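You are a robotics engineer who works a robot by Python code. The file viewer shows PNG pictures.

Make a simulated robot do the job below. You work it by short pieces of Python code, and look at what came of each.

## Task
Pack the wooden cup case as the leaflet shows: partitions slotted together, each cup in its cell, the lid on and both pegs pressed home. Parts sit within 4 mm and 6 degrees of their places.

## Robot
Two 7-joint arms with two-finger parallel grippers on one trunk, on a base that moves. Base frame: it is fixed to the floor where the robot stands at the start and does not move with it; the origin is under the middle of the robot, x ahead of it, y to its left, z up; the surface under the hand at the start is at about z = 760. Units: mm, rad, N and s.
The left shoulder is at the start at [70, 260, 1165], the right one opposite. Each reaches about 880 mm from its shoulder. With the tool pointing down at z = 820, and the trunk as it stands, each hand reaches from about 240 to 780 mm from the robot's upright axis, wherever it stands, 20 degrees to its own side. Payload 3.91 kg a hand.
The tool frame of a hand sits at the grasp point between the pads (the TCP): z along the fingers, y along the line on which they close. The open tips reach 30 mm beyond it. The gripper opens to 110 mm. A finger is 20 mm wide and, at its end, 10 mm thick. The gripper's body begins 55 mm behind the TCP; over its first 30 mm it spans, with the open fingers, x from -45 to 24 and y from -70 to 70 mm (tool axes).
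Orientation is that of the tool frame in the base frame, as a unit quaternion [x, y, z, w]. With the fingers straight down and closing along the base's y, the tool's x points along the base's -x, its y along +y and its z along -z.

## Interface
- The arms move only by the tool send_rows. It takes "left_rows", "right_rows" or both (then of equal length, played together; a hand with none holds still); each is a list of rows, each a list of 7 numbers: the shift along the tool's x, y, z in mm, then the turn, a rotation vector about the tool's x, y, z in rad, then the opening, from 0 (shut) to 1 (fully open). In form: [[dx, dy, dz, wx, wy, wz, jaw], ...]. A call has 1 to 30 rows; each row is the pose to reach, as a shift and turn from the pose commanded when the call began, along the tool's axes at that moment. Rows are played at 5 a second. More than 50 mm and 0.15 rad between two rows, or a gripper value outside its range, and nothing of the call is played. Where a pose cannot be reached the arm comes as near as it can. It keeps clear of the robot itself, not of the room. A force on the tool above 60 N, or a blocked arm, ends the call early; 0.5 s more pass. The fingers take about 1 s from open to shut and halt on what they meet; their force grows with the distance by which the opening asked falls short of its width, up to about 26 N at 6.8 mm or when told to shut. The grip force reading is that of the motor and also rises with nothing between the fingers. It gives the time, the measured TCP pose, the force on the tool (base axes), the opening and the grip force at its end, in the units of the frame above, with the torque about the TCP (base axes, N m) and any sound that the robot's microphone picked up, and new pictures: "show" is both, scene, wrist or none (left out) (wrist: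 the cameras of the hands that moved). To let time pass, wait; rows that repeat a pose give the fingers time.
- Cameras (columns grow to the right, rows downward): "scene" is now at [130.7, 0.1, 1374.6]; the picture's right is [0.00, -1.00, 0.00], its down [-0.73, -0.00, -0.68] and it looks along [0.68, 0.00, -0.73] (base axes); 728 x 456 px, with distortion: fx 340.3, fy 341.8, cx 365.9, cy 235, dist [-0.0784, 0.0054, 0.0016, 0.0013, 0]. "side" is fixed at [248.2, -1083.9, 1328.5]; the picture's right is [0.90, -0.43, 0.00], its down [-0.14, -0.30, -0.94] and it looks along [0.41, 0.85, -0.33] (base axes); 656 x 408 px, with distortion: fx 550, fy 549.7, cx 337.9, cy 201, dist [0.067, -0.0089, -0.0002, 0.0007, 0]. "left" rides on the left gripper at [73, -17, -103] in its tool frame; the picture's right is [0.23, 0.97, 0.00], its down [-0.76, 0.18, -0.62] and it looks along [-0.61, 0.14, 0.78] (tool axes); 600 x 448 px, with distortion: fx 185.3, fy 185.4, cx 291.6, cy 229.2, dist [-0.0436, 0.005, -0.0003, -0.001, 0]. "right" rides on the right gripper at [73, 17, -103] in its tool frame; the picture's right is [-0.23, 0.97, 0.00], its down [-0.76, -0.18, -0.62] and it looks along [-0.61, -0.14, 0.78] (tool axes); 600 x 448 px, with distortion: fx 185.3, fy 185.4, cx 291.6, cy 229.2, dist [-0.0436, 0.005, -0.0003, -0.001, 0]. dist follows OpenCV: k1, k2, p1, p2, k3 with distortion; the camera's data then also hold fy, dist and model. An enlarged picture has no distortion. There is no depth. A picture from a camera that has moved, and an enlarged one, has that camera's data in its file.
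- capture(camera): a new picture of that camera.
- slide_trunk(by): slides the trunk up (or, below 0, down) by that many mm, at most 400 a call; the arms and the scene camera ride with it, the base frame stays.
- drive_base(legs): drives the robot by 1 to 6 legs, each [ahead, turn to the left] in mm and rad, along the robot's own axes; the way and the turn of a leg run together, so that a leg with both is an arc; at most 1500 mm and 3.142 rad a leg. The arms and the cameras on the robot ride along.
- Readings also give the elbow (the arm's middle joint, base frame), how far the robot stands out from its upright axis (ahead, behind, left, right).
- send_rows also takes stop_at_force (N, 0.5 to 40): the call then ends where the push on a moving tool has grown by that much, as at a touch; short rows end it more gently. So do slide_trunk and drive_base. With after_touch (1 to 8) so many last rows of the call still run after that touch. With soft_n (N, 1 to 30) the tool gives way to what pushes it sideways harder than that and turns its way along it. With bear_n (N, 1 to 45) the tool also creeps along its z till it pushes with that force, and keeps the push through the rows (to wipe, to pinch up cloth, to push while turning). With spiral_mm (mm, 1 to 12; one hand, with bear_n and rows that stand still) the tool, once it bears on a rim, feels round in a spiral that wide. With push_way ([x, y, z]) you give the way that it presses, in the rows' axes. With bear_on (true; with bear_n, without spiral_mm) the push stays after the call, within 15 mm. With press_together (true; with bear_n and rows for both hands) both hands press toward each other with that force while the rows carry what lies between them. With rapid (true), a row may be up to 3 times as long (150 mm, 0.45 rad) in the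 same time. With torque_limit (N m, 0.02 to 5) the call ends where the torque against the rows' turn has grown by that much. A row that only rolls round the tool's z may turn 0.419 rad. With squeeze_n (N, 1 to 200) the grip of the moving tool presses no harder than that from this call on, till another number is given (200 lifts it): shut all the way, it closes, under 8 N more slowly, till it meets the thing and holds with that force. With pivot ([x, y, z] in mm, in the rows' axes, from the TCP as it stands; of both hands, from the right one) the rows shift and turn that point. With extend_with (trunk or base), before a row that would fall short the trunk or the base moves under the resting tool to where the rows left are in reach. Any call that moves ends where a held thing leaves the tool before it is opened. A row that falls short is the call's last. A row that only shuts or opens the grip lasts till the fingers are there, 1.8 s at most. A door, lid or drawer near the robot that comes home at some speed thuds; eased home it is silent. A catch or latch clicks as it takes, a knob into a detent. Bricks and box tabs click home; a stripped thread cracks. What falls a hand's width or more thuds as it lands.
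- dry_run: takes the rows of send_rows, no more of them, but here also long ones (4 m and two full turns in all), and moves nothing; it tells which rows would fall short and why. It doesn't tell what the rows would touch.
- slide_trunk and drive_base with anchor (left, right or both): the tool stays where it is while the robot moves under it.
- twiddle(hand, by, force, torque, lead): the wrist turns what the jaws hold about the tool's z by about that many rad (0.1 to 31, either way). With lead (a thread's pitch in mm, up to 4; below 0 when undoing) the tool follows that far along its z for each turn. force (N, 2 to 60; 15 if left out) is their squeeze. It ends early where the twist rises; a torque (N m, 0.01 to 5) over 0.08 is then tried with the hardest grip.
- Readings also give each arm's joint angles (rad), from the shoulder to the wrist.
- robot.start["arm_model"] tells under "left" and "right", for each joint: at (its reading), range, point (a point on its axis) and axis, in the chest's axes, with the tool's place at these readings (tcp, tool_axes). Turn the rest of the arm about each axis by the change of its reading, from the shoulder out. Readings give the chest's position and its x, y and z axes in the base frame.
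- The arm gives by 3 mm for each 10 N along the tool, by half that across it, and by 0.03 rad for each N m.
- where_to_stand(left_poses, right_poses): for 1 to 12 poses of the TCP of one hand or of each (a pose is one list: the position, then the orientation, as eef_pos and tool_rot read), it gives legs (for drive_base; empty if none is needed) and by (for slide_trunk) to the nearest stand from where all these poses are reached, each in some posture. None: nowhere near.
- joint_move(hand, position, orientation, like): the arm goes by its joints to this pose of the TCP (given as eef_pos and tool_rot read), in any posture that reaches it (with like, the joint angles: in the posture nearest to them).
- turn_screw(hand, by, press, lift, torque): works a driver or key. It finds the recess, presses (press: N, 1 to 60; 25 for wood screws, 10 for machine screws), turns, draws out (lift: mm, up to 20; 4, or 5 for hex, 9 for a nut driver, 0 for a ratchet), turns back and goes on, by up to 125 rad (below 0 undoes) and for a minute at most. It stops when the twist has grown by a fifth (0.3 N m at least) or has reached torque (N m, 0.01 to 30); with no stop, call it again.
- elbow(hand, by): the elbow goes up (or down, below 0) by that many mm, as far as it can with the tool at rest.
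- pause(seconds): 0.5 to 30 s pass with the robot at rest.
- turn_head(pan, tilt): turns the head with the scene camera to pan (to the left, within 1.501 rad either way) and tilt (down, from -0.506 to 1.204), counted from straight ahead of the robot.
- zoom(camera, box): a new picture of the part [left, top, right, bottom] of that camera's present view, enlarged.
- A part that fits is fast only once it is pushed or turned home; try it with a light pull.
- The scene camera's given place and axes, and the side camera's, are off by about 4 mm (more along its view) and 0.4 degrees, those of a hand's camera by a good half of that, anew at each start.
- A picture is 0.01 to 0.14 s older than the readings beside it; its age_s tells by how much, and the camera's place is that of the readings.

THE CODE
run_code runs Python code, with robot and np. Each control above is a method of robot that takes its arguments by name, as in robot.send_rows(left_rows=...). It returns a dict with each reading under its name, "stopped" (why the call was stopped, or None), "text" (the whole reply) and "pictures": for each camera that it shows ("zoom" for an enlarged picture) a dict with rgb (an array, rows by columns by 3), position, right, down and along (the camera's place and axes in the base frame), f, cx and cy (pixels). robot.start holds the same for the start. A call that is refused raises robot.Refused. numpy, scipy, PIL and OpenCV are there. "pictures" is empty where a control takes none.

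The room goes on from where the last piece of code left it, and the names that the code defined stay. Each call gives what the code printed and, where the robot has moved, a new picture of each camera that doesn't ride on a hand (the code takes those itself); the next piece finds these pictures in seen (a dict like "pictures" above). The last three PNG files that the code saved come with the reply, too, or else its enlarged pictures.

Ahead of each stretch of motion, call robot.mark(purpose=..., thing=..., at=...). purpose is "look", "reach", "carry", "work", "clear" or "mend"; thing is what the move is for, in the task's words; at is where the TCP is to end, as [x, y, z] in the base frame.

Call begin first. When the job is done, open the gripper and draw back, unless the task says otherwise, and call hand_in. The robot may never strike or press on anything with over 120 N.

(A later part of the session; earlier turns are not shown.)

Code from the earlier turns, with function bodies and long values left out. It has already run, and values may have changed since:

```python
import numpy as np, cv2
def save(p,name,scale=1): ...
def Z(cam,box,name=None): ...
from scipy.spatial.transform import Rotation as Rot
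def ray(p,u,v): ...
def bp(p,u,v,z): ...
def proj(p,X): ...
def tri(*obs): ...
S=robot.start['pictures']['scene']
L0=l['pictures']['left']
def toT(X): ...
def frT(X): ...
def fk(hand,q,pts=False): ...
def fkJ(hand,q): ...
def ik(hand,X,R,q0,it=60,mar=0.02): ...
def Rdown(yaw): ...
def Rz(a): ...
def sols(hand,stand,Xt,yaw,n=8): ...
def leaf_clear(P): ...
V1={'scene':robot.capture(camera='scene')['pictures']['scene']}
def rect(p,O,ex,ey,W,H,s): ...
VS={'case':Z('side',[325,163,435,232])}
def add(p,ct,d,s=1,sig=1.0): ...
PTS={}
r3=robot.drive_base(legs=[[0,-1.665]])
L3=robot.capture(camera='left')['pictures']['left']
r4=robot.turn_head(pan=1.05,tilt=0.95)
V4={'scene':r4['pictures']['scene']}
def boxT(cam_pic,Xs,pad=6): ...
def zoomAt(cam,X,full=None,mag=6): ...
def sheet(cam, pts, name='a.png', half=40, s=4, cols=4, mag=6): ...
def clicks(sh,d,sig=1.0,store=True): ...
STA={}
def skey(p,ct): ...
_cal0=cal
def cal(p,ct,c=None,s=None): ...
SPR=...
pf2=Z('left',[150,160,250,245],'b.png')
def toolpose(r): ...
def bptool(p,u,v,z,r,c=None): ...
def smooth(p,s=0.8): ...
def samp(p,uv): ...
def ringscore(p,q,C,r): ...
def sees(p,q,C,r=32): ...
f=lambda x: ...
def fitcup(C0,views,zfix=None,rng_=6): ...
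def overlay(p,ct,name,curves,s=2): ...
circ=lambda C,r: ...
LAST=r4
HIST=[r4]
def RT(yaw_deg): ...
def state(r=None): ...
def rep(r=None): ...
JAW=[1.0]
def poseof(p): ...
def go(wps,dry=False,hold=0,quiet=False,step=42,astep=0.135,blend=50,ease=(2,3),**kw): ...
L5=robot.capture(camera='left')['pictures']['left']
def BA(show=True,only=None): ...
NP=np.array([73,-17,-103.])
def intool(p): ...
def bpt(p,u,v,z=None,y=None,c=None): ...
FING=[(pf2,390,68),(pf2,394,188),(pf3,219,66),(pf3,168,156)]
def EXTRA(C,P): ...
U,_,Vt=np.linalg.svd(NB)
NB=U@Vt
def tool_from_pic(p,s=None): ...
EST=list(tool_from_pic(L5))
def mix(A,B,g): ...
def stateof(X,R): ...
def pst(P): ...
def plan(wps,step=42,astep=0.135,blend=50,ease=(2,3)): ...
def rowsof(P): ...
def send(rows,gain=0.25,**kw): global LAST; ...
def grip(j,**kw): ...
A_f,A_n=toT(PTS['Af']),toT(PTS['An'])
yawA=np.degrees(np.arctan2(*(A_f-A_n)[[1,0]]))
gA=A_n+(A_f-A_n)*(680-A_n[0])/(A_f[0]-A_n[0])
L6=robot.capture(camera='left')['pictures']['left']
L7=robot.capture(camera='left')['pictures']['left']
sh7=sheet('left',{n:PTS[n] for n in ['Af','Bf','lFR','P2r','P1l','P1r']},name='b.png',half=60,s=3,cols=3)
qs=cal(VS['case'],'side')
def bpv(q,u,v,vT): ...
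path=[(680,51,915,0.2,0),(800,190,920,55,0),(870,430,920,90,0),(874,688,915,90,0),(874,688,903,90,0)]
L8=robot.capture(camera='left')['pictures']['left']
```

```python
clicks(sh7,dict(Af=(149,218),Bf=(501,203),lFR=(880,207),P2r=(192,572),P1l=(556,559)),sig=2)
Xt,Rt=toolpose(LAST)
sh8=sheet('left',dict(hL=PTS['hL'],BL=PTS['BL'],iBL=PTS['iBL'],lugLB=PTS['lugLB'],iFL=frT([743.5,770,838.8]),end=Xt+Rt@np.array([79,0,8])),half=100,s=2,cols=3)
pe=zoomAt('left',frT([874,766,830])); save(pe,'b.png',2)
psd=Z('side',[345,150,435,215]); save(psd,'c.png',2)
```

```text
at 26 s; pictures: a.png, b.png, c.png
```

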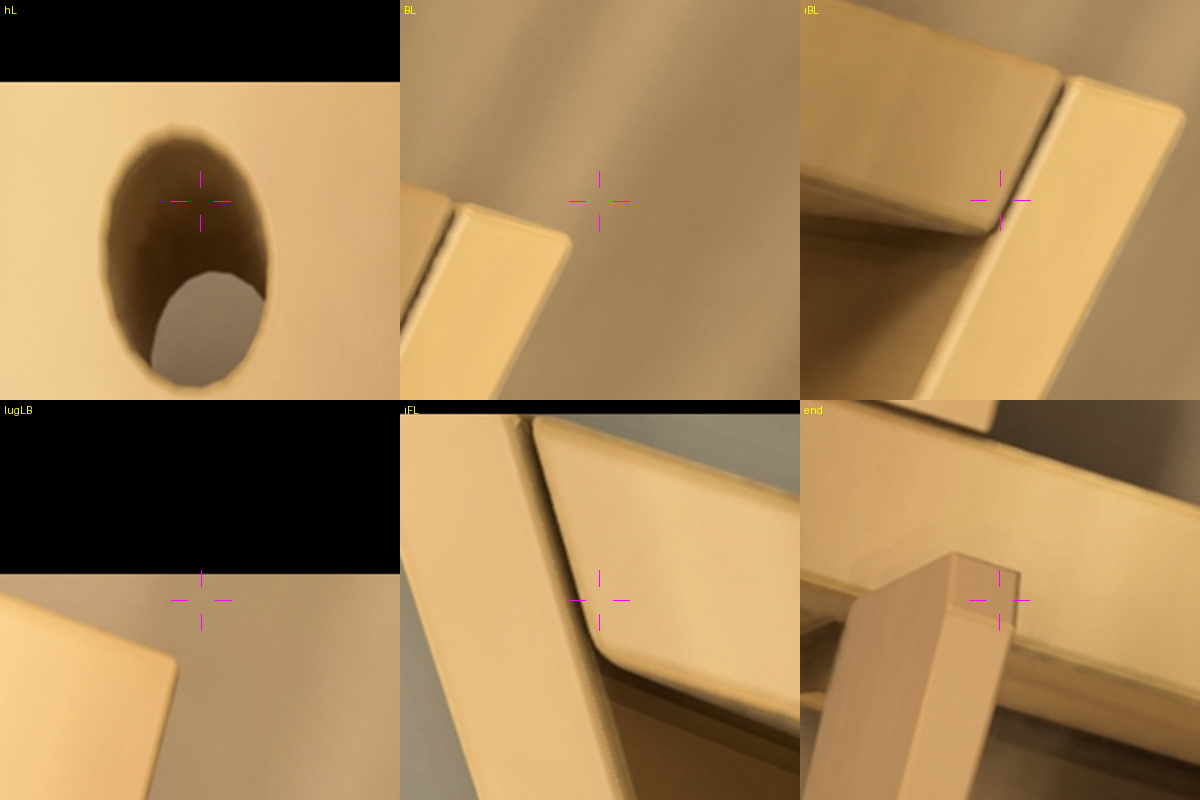

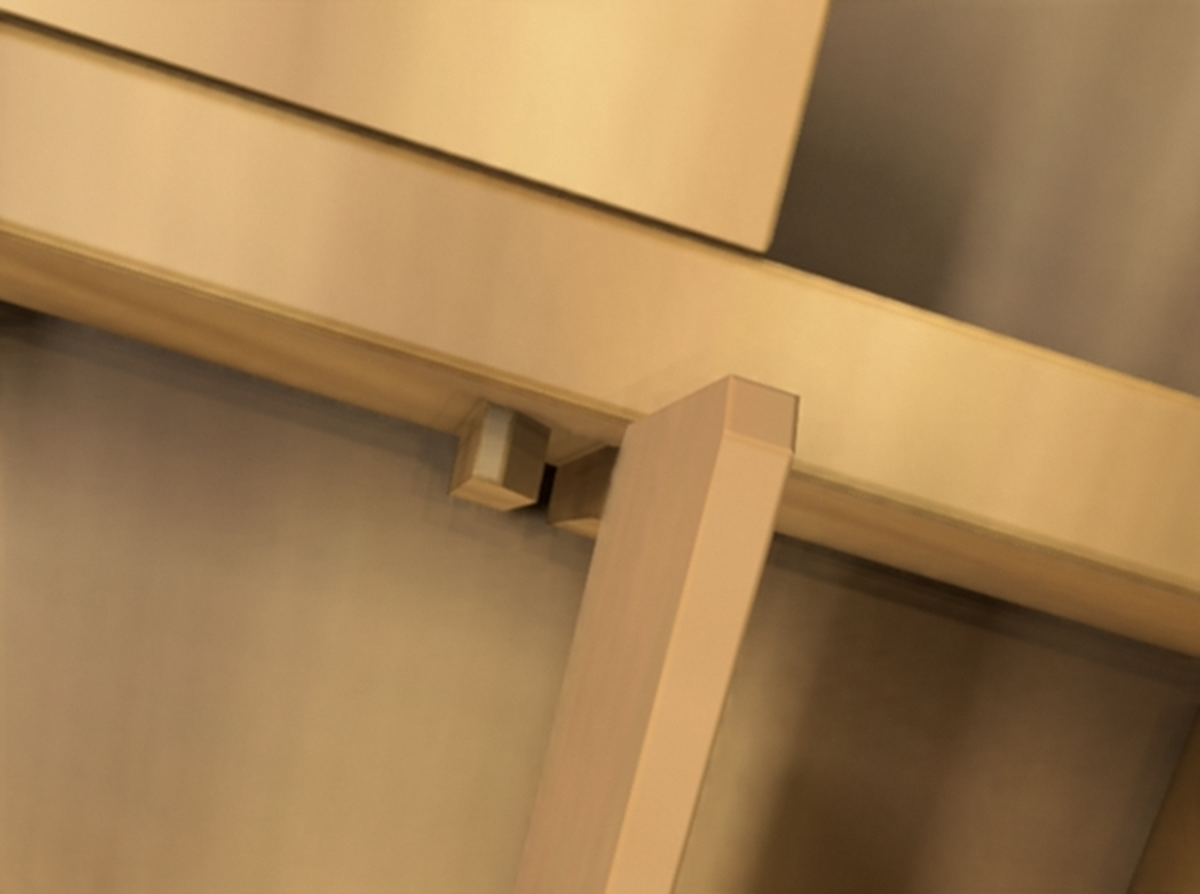

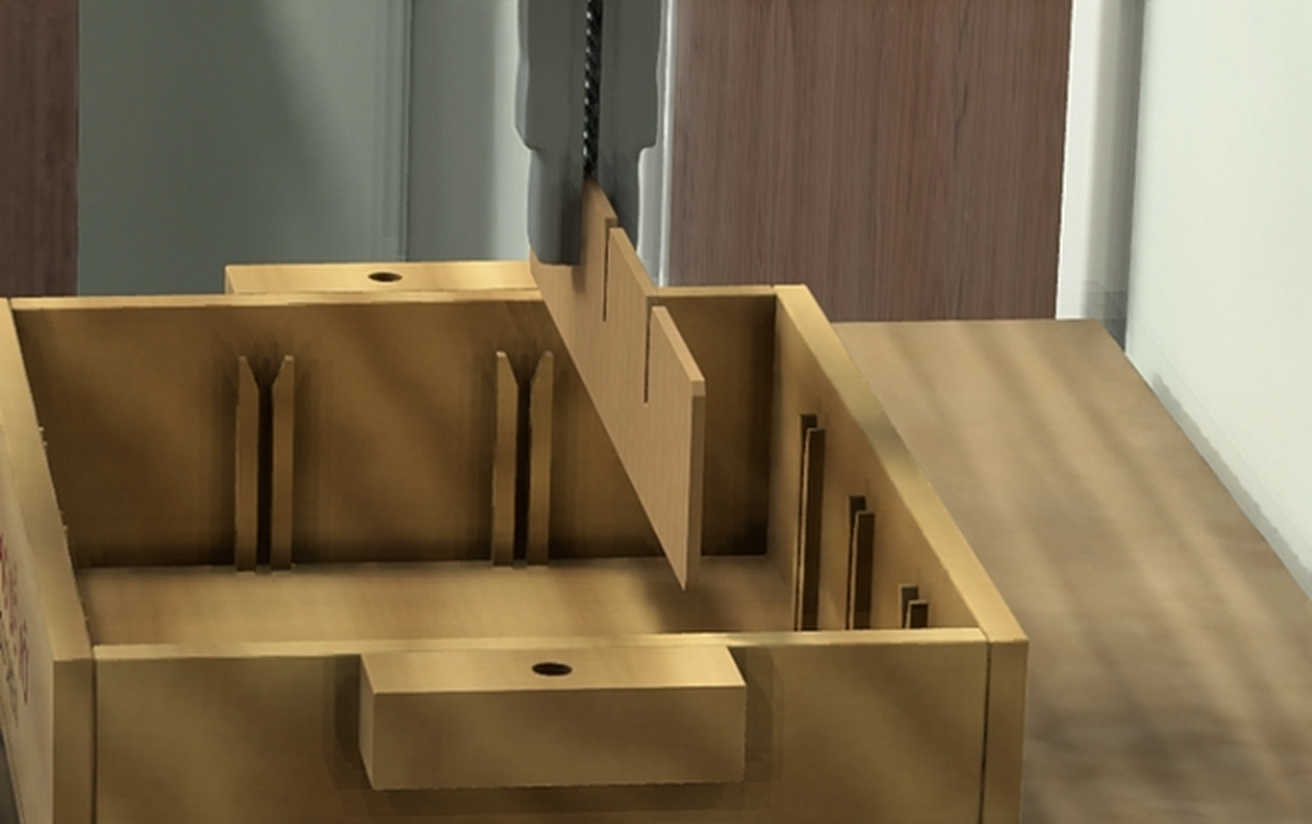

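```python
clicks(sh8,dict(hL=(186,259),BL=(575,237),iBL=(992,236),lugLB=(181,659),iFL=(599,660)),sig=2)
add(VS['case'],'side',dict(iFL=(170,137)),2,sig=1.5)
TOPN=['BL','BR','FR','hL','hR','iBL','iBR','lugLB','lugRB','lugRF','iFL']; LIDN=['lBL','lBR','lFL','lFR','lidL','lidR']
def EXTRA(C,P):
    f=np.array([bpt(p,u,v,30,c=C[2]) for p,u,v in FING]); z=np.array([P[n][2] for n in TOPN]); z2=np.array([P[n][2] for n in LIDN]); z3=np.array([P[n][2] for n in ('Af','An','Bf','Bn','P0l','P0r','P1l','P1r','P2l','P2r')])
    return np.r_[f.mean(0)[:2]/0.6,(z-z.mean())/0.25,(z2-z2.mean())/0.25,(z3-z3.mean())/0.3]
BA()
e=clicks(sh8,dict(end=(980,617)),store=False)['end']; e2=clicks(sh8,dict(end=(987,562)),store=False)['end']
X7,R7=tool_from_pic(L7); print('Af in tool at grasp',R7.T@(PTS['Af']-X7),'An',R7.T@(PTS['An']-X7))
zt=(R7.T@(PTS['Af']-X7))[2]
print('end in tool',bpt(e[0],e[2],e[3],zt),bpt(e2[0],e2[2],e2[3],zt+2.5))
X8,R8=tool_from_pic(L8); print('tool',pst((X8,R8)),'EST',pst(EST))
qs=cal(psd,'side')
for n,(u,v),vT in [('near top',(699,378),511),('near bottom',(689,588),511),('guide',(524,384),765),('hR',(552,669),486),('tipL',(552,266),678)]: print(n,bpv(qs,u/2-.25,v/2-.25,vT))
```

```text
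scene [-2.4 -0.1 -8.1] [0.0, 0.12, -0.08] sd [1.1 1.3 1. ]
side [ 0.6 -0.7 -3.4] [0.16, -0.19, -0.23] sd [1.5 1.2 1.8]
left [ 1.6 -0.1  3.5] [-0.05, 0.07, 0.08] sd [0.5 0.6 1. ]
Af [758.5  51.1 812.7] sd [0.5 0.5 0.8]
An [502.8  50.4 812.9] sd [0.5 0.5 0.8]
BL [946.6 777.8 839.3] sd [1.  0.9 0.9]
BR [946.9 499.1 839.3] sd [0.8 0.8 0.9]
Bf [758.5 -42.1 812.8] sd [0.6 0.6 0.8]
Bn [502.9 -42.6 812.8] sd [0.5 0.6 0.8]
FR [734.1 498.6 839.3] sd [0.8 0.8 0.9]
P0l [482.6 378.4 812.6] sd [0.6 0.6 0.9]
P0r [484.1 189.1 812.7] sd [0.7 0.6 0.9]
P1l [603.2 273.9 812.6] sd [0.5 0.5 0.8]
P1r [603.6  83.9 812.5] sd [0.5 0.5 0.8]
P2l [719.3 358.7 812.6] sd [0.8 0.7 0.9]
P2r [705.3 169.5 812.8] sd [0.5 0.5 0.8]
fBL [937.8 768.1 770.7] sd [1.2 1.1 1.2]
hL [840.2 791.  839.5] sd [0.9 0.8 0.9]
hR [840.7 485.6 839.4] sd [0.7 0.7 0.9]
iBL [937.6 769.2 839.3] sd [0.9 0.9 0.9]
iBR [938.  507.5 839.3] sd [0.8 0.8 0.9]
iFL [743.  768.5 839.3] sd [0.9 0.8 0.9]
lBL [944.1 403.9 796.8] sd [0.9 0.8 0.9]
lBR [944.1  71.9 796.8] sd [0.8 0.7 0.9]
lFL [730.8 403.2 796.8] sd [0.7 0.7 0.9]
lFR [731.4  71.7 796.7] sd [0.5 0.5 0.9]
lidL [837.4 390.6 796.9] sd [0.7 0.7 0.9]
lidR [837.9  84.9 796.7] sd [0.6 0.6 0.9]
lugLB [880.1 803.9 839.4] sd [0.9 0.9 0.9]
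lugRB [880.7 472.8 839.4] sd [0.8 0.7 0.9]
lugRF [801.3 472.7 839.3] sd [0.7 0.7 0.9]
tip5 [677.6  33.9 849.7] sd [0.6 0.8 0.8]
rms 0.54 big []
stations [('left', [-0.9, 0.9, 1.6, -0.6, -0.3, -0.3])]
Af in tool at grasp [78.4 -0.3  7.9] An [-177.2   -0.4    7.4]
end in tool [78.3 -0.5  7.9] [80.2 -0.4 10.4]
tool [875.3 688.  902.3] yaw 89.78 tilt [-0.03, 0.01] EST [874.3 687.8 902.7] yaw 89.94 tilt [0.01, -0.04]
near top [874.7 511.  896.1]
near bottom [874.2 511.  848.3]
guide [873.3 765.  818.2]
hR [840.8 486.  838.9]
tipL [866.6 678.  874. ]
at 26 s; pictures: none, as the robot has not moved
```

```python
CASE=np.array([840.45,638.3,839.35,0.09])
def cpt(a,b,z=0):
    c,s=np.cos(np.radians(CASE[3])),np.sin(np.radians(CASE[3])); return np.array([CASE[0]+c*a-s*b,CASE[1]+s*a+c*b,CASE[2]+z])
EST[:]=[X8,R8]
g=cpt(33.4,49.45)
robot.mark(purpose='carry',thing='first long partition',at=frT([g[0],g[1],826]).tolist())
go([(g[0],g[1],897,90.09,0),(g[0],g[1],825,90.09,0)],step=6,blend=2,ease=(0,1),stop_at_force=8)
L9=robot.capture(camera='left')['pictures']['left']; save(L9,'a.png',2)
psd=Z('side',[345,160,435,225]); save(psd,'c.png',2)
```

```text
t=29.9 T=[873.5 688.1 824.7] yaw=90.00 tilt=[0.16, 0.03] w=1.7 ff=26.0 F=[0.7 1.  0.1] M=[-0.12, -0.02, -0.03] q=[2.225, 2.0, -2.564, 0.892, -1.11, 0.03, 0.051] elb=[ 663.8  663.1 1194.5] chest=[ 156.9  319.7 1301. ] stop=None
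    left joints allow a turn about the tool's z of: [2.967, -3.84]
at 30 s; pictures: scene, side, a.png, c.png
```

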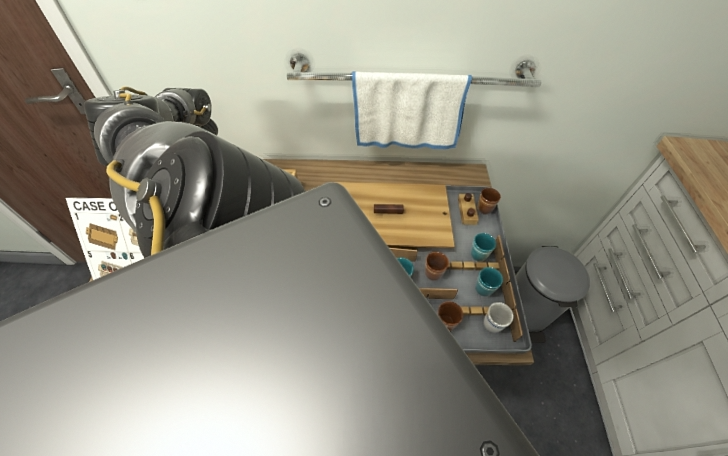

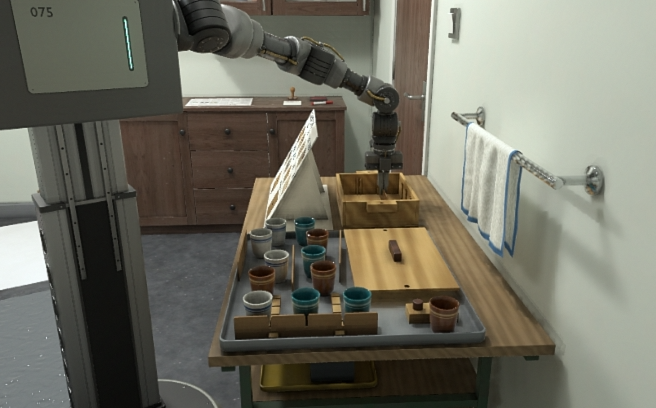

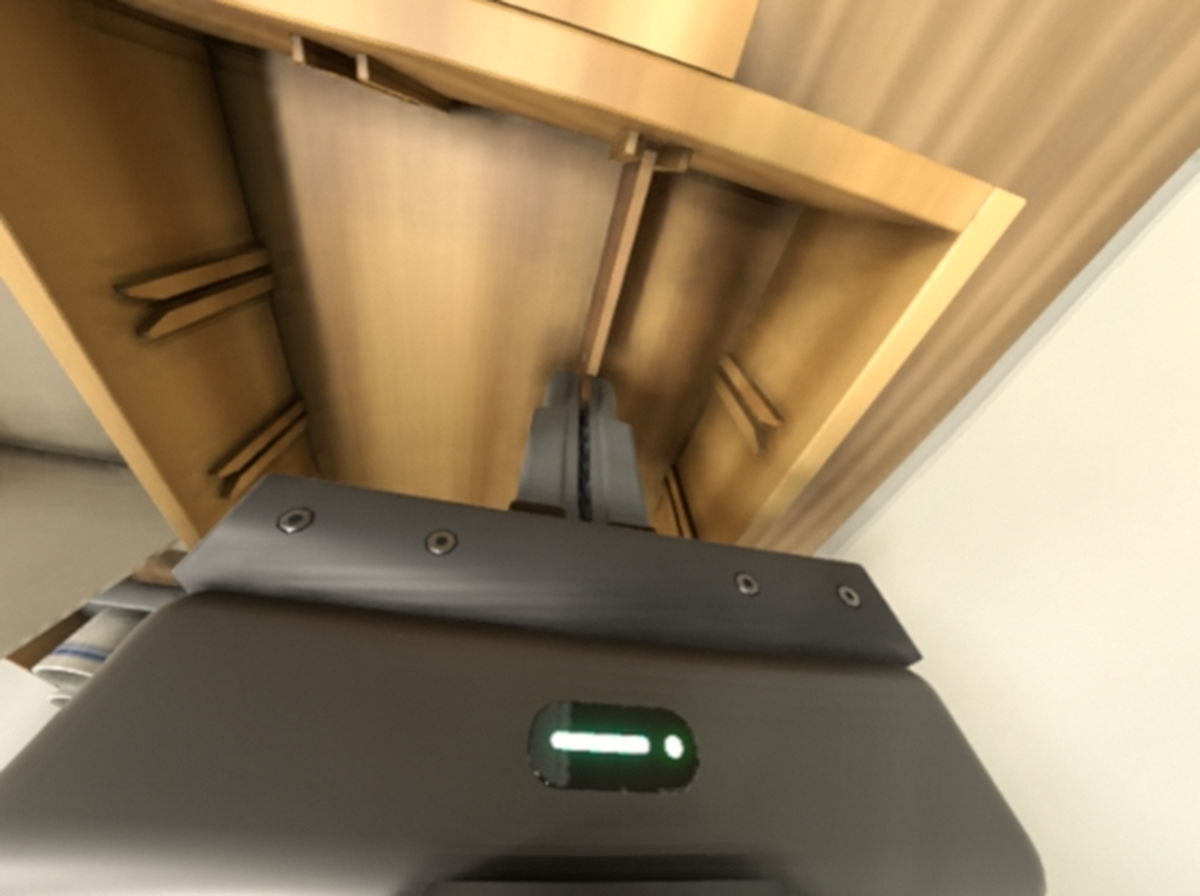

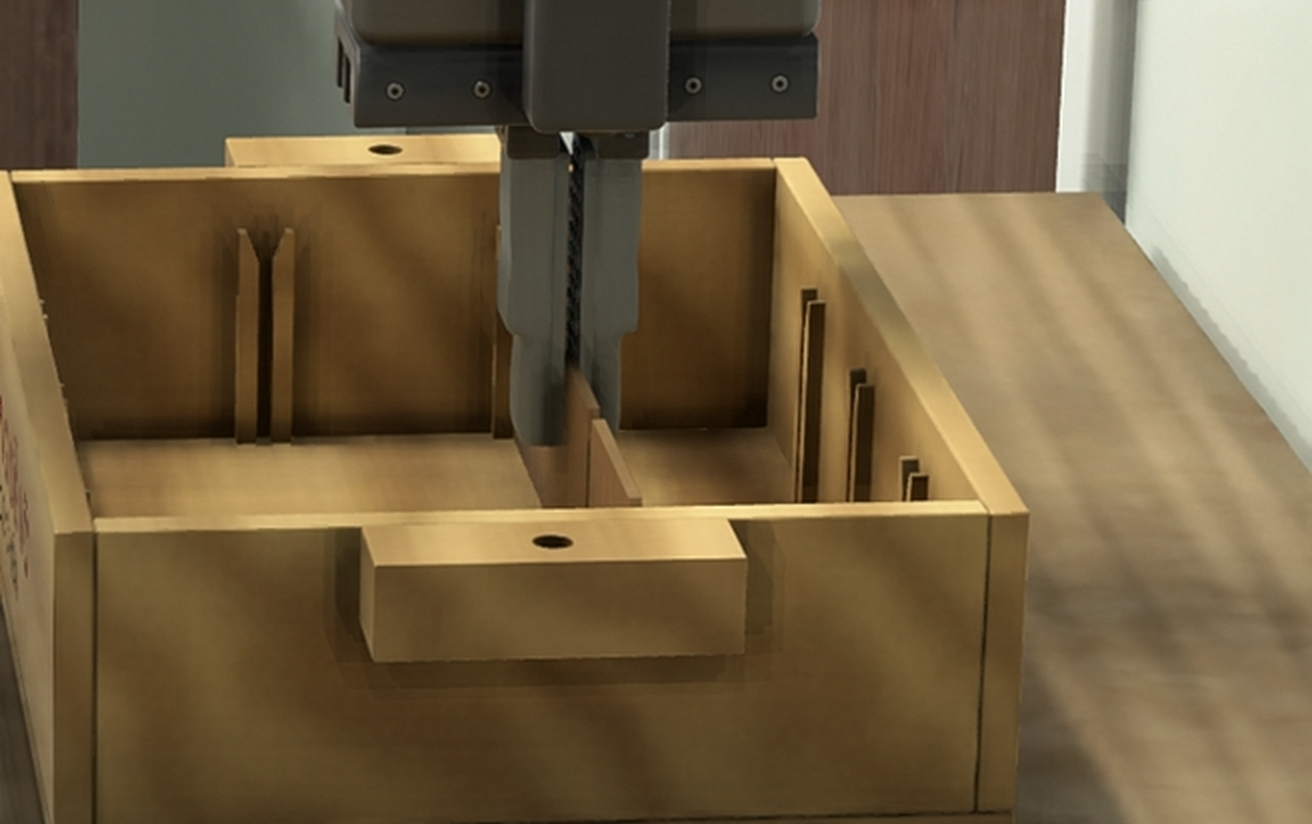

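```python
qs=cal(psd,'side')
for n,(u,v),vT in [('centre slot edge',(600,420),634),('right slot edge',(636,500),576.5),('hR',(552,541),486),('tipL',(536,445),678)]: print(n,bpv(qs,u/2-.25,v/2-.25,vT))
pe=zoomAt('left',frT([874,766,818])); save(pe,'a.png',2)
pe2=zoomAt('left',frT([874,708,818])); save(pe2,'b.png',2)
save(Z('side',[365,175,405,205]),'c.png',2)
```

```text
centre slot edge [873.6 634.  817.5]
right slot edge [873.4 576.5 817.1]
hR [840.8 486.  839.2]
tipL [864.9 678.  796.9]
at 30 s; pictures: a.png, b.png, c.png
```

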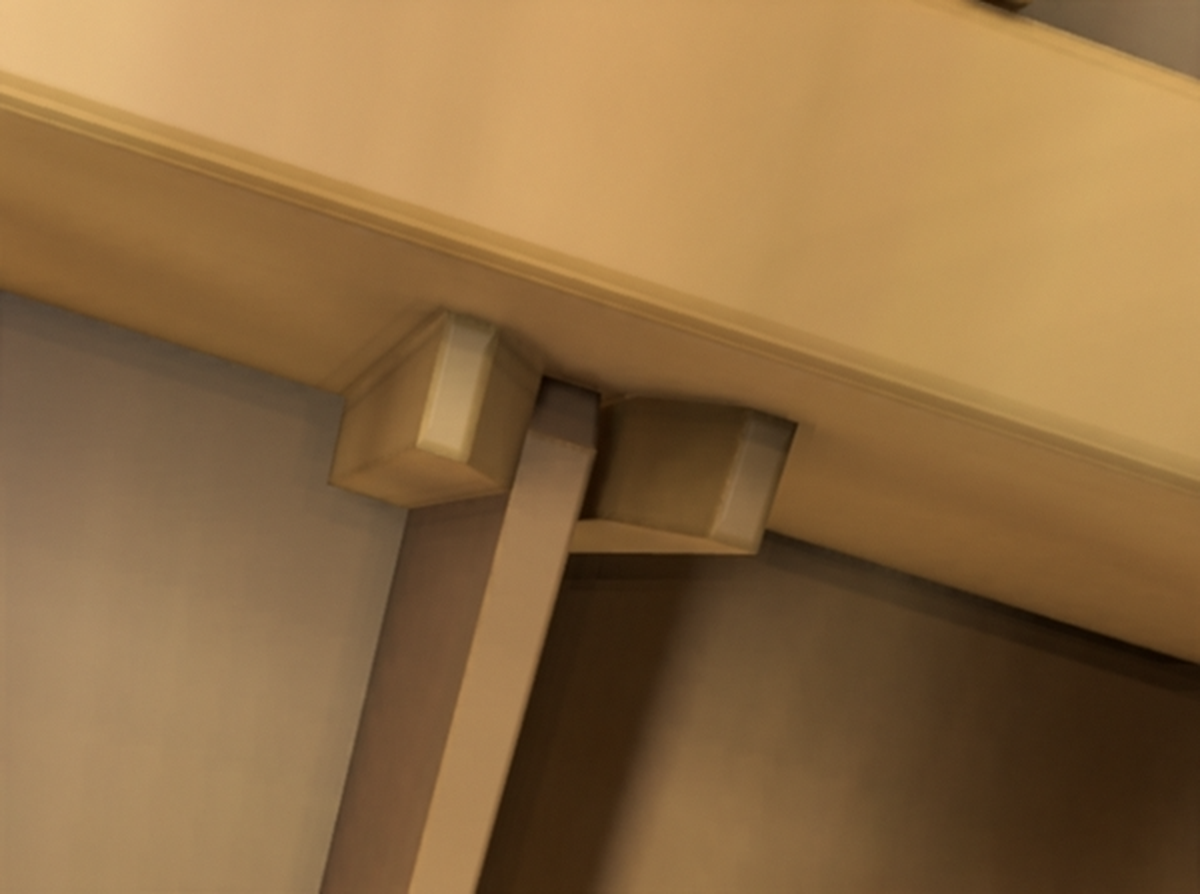

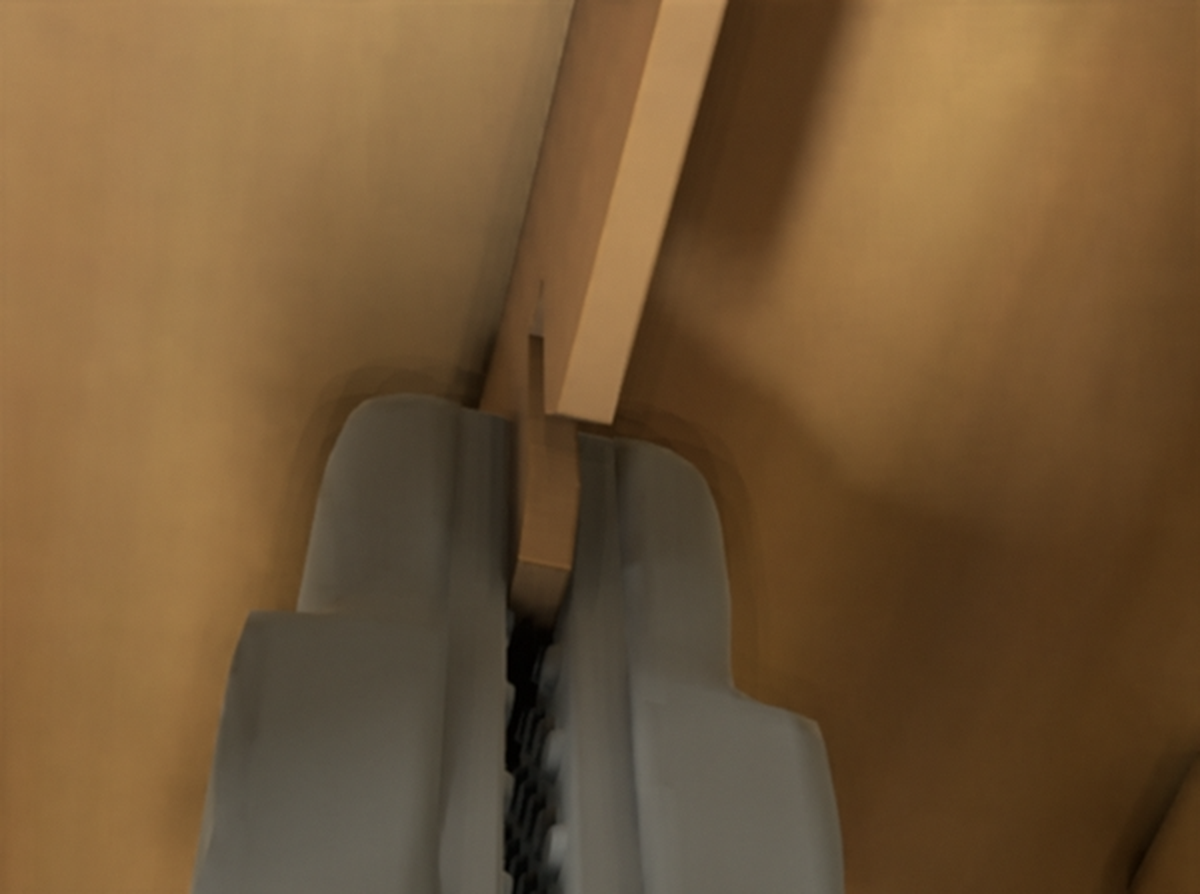

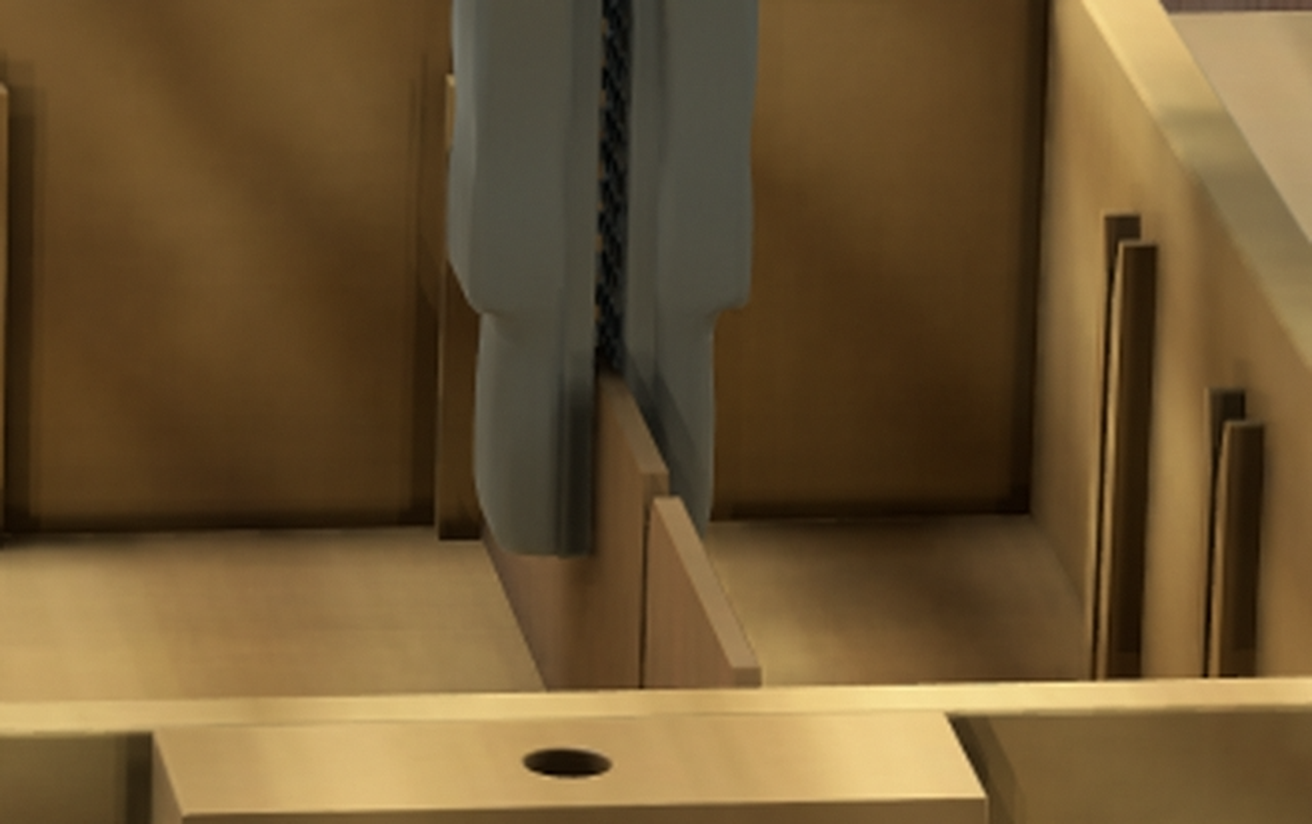

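```python
print('end',bpt(pe,561/2-.25,444/2-.25,7.9),bpt(pe,571/2-.25,385/2-.25,10.2),'slot edge',bpt(pe2,585/2-.25,418/2-.25,7.9),bpt(pe2,541/2-.25,566/2-.25,10.2))
Xt,Rt=EST
sh9=sheet('left',dict(BL=PTS['BL'],iBL=PTS['iBL']),half=100,s=2,cols=3,name='b.png')
B_f,B_n=toT(PTS['Bf']),toT(PTS['Bn']); yawB=np.degrees(np.arctan2(*(B_f-B_n)[[1,0]])); gB=B_n+(B_f-B_n)*(679.5-B_n[0])/(B_f[0]-B_n[0]); print(yawB,gB)
robot.mark(purpose='clear',thing='first long partition',at=frT([874,688,900]).tolist())
grip(0.15)
robot.mark(purpose='reach',thing='second long partition',at=frT([gB[0],gB[1],820.5]).tolist())
X_,y_,t_=stateof(*EST)
path=[(X_[0],X_[1],910,90,.15),(860,430,915,80,.15),(gB[0],gB[1],905,yawB,.15),(gB[0],gB[1],865,yawB,.15)]
go(path,dry=True)
go(path,blend=[25,100,30])
L10=robot.capture(camera='left')['pictures']['left']; save(L10,'c.png',2)
sh10=sheet('left',{n:PTS[n] for n in ['Bf','lFR','P2r','P1r','P1l']},half=60,s=3,cols=3)
```

```text
end [78.2 -0.4  7.9] [80.2 -0.3 10.2] slot edge [21.  -0.3  7.9] [10.4 -0.2 10.2]
0.11458125645413621 [679.5 -42.3 812.8]
t=30.6 T=[873.5 688.2 824.4] yaw=90.00 tilt=[0.16, 0.03] w=16.9 ff=0.1 F=[0.2 0.9 0.8] M=[-0.02, -0.01, -0.03] q=[2.224, 2.0, -2.562, 0.894, -1.11, 0.03, 0.052] elb=[ 663.8  663.1 1194.5] chest=[ 157.2  319.9 1300.9] stop=None
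    left joints allow a turn about the tool's z of: [2.967, -3.84]
23 rows: every row is in reach
t=35.9 T=[680.4 -44.8 865.4] yaw=0.40 tilt=[0.02, -0.11] w=16.9 ff=0.3 F=[-0.4 -0.5 -0.6] M=[-0.01, -0.01, 0.01] q=[1.484, 0.4, -2.107, 1.264, -0.998, 0.086, 0.37] elb=[ 704.4  157.1 1259.1] chest=[ 156.8  319.3 1301.5] stop=None
    left joints allow a turn about the tool's z of: [3.491, -2.967]
at 36 s; pictures: scene, side, b.png, c.png, a.png
```

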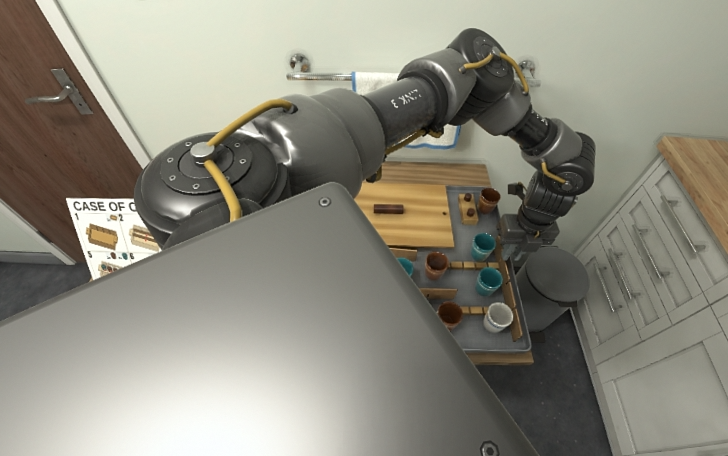

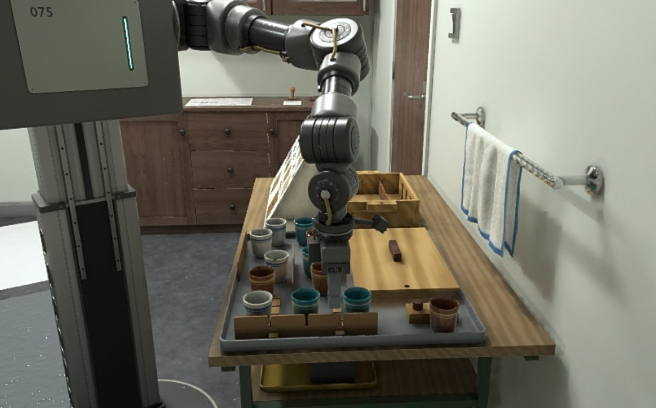

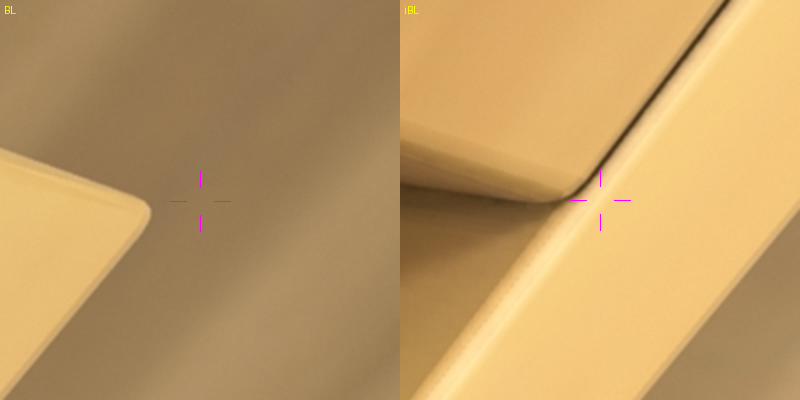

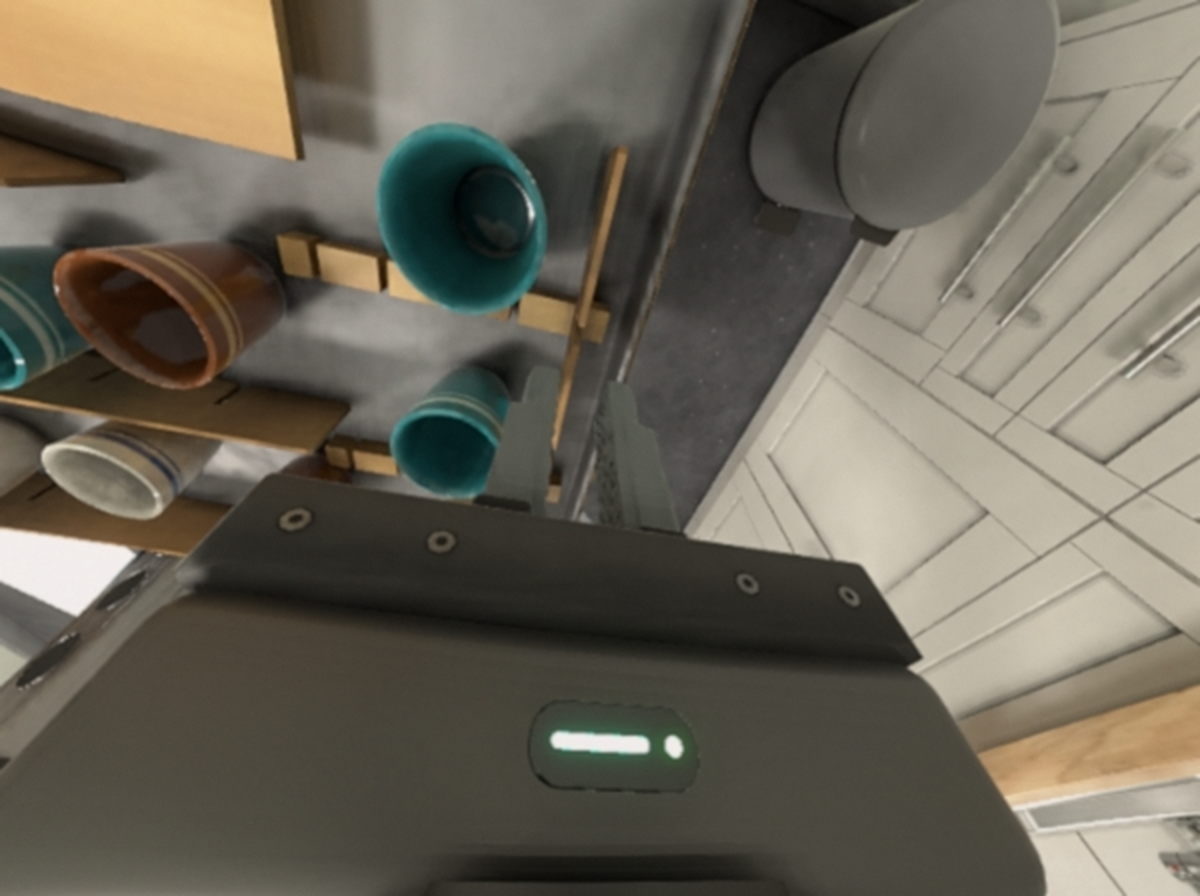

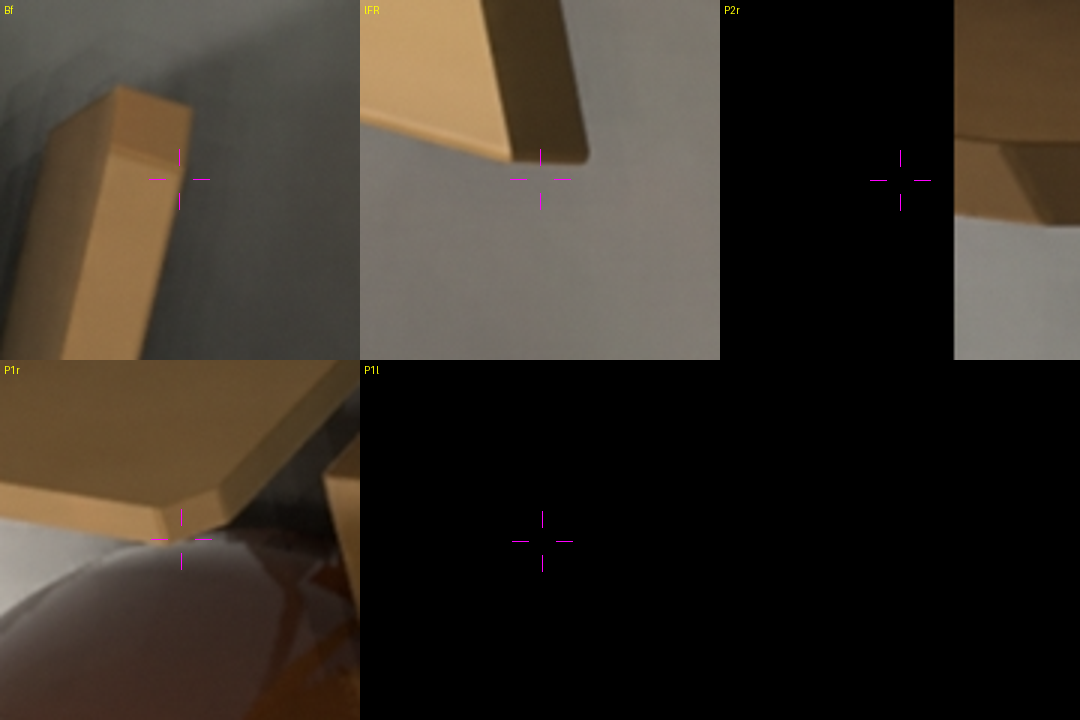

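```python
clicks(sh9,dict(BL=(157,209),iBL=(565,207)),sig=3)
clicks(sh10,dict(Bf=(147,161),lFR=(511,161),P1r=(164,525)),sig=2)
BA(only=['Bf','Bn','hL','hR','BL','BR'])
T10=tool_from_pic(L10); print(pst(T10),'|',pst(EST)); EST[:]=T10
B_f,B_n=toT(PTS['Bf']),toT(PTS['Bn']); yawB=np.degrees(np.arctan2(*(B_f-B_n)[[1,0]])); gB=B_n+(B_f-B_n)*(679.5-B_n[0])/(B_f[0]-B_n[0])
go([(gB[0],gB[1],852,yawB,0.15),(gB[0],gB[1],gB[2]+8,yawB,0.15)],step=25,blend=10,ease=(1,2))
r_=grip(0)
assert 1<r_['left_gripper_width']<4
pB=zoomAt('left',PTS['Bf']); save(pB,'b.png',2)
robot.mark(purpose='carry',thing='second long partition',at=frT([807.5,687.5,825.5]).tolist())
g=cpt(-32.8,48.7)
path=[(gB[0],gB[1],915,yawB,0),(790,190,920,55,0),(830,430,920,90,0),(g[0],g[1],915,90.1,0),(g[0],g[1],903,90.1,0)]
go(path,dry=True)
go(path,blend=[25,80,80,10])
L11=robot.capture(camera='left')['pictures']['left']; save(L11,'c.png',2)
Xt,Rt=EST
sh11=sheet('left',dict(hL=PTS['hL'],BL=PTS['BL'],iBL=PTS['iBL'],lugLB=PTS['lugLB'],iFL=PTS['iFL'],end=Xt+Rt@np.array([79,0,8])),half=100,s=2,cols=3)
```

```text
scene [-2.5 -0.1 -7.8] [-0.01, 0.12, -0.08] sd [1.1 1.3 1. ]
side [ 0.8 -0.7 -2.9] [0.16, -0.21, -0.24] sd [1.4 1.2 1.8]
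left [ 1.7 -0.1  3.5] [-0.07, 0.07, 0.07] sd [0.5 0.6 0.9]
BL [946.3 777.7 839.2] sd [0.9 0.8 0.9]
BR [946.7 499.2 839.2] sd [0.8 0.7 0.9]
Bf [758.6 -41.9 812.7] sd [0.5 0.5 0.8]
Bn [503.1 -42.5 812.7] sd [0.5 0.5 0.8]
hL [840.  790.9 839.4] sd [0.8 0.7 0.9]
hR [840.6 485.7 839.3] sd [0.7 0.6 0.9]
rms 0.54 big []
stations [('left', [-1.2, 0.7, 1.7, -0.5, -0.4, -0.3])]
[680.  -45.4 864.5] yaw 0.45 tilt [0.11, -0.14] | [679.7 -42.9 865.1] yaw 0.18 tilt [0.01, -0.03]
t=37.0 T=[680.9 -39.3 820.9] yaw=-0.08 tilt=[0.0, 0.0] w=16.9 ff=0.1 F=[0.1 0.3 0.2] M=[-0.03, -0.0, 0.04] q=[1.398, 0.374, -2.122, 1.171, -0.941, 0.077, 0.316] elb=[ 697.   152.4 1225.8] chest=[ 157.1  319.7 1301.5] stop=None
    left joints allow a turn about the tool's z of: [3.491, -3.142]
t=37.6 T=[681.1 -40.9 823.5] yaw=-0.08 tilt=[0.02, -0.11] w=2.1 ff=26.4 F=[ 0.1 -2.7 -0.2] M=[-0.14, 0.04, 0.0] q=[1.401, 0.374, -2.122, 1.173, -0.941, 0.077, 0.318] elb=[ 693.2  155.2 1225.8] chest=[ 155.7  319.3 1301.3] stop=None
    left joints allow a turn about the tool's z of: [3.491, -3.142]
24 rows: every row is in reach
t=42.8 T=[812.3 688.8 904.9] yaw=89.74 tilt=[0.06, 0.09] w=2.0 ff=25.9 F=[0.2 0.1 0.1] M=[-0.03, -0.02, 0.01] q=[1.531, 2.126, -2.065, 1.473, -1.049, 0.068, 0.379] elb=[ 610.8  723.2 1287.5] chest=[ 156.8  320.  1294.3] stop=None
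    left joints allow a turn about the tool's z of: [3.84, -2.793]
at 43 s; pictures: scene, side, b.png, c.png, a.png
```

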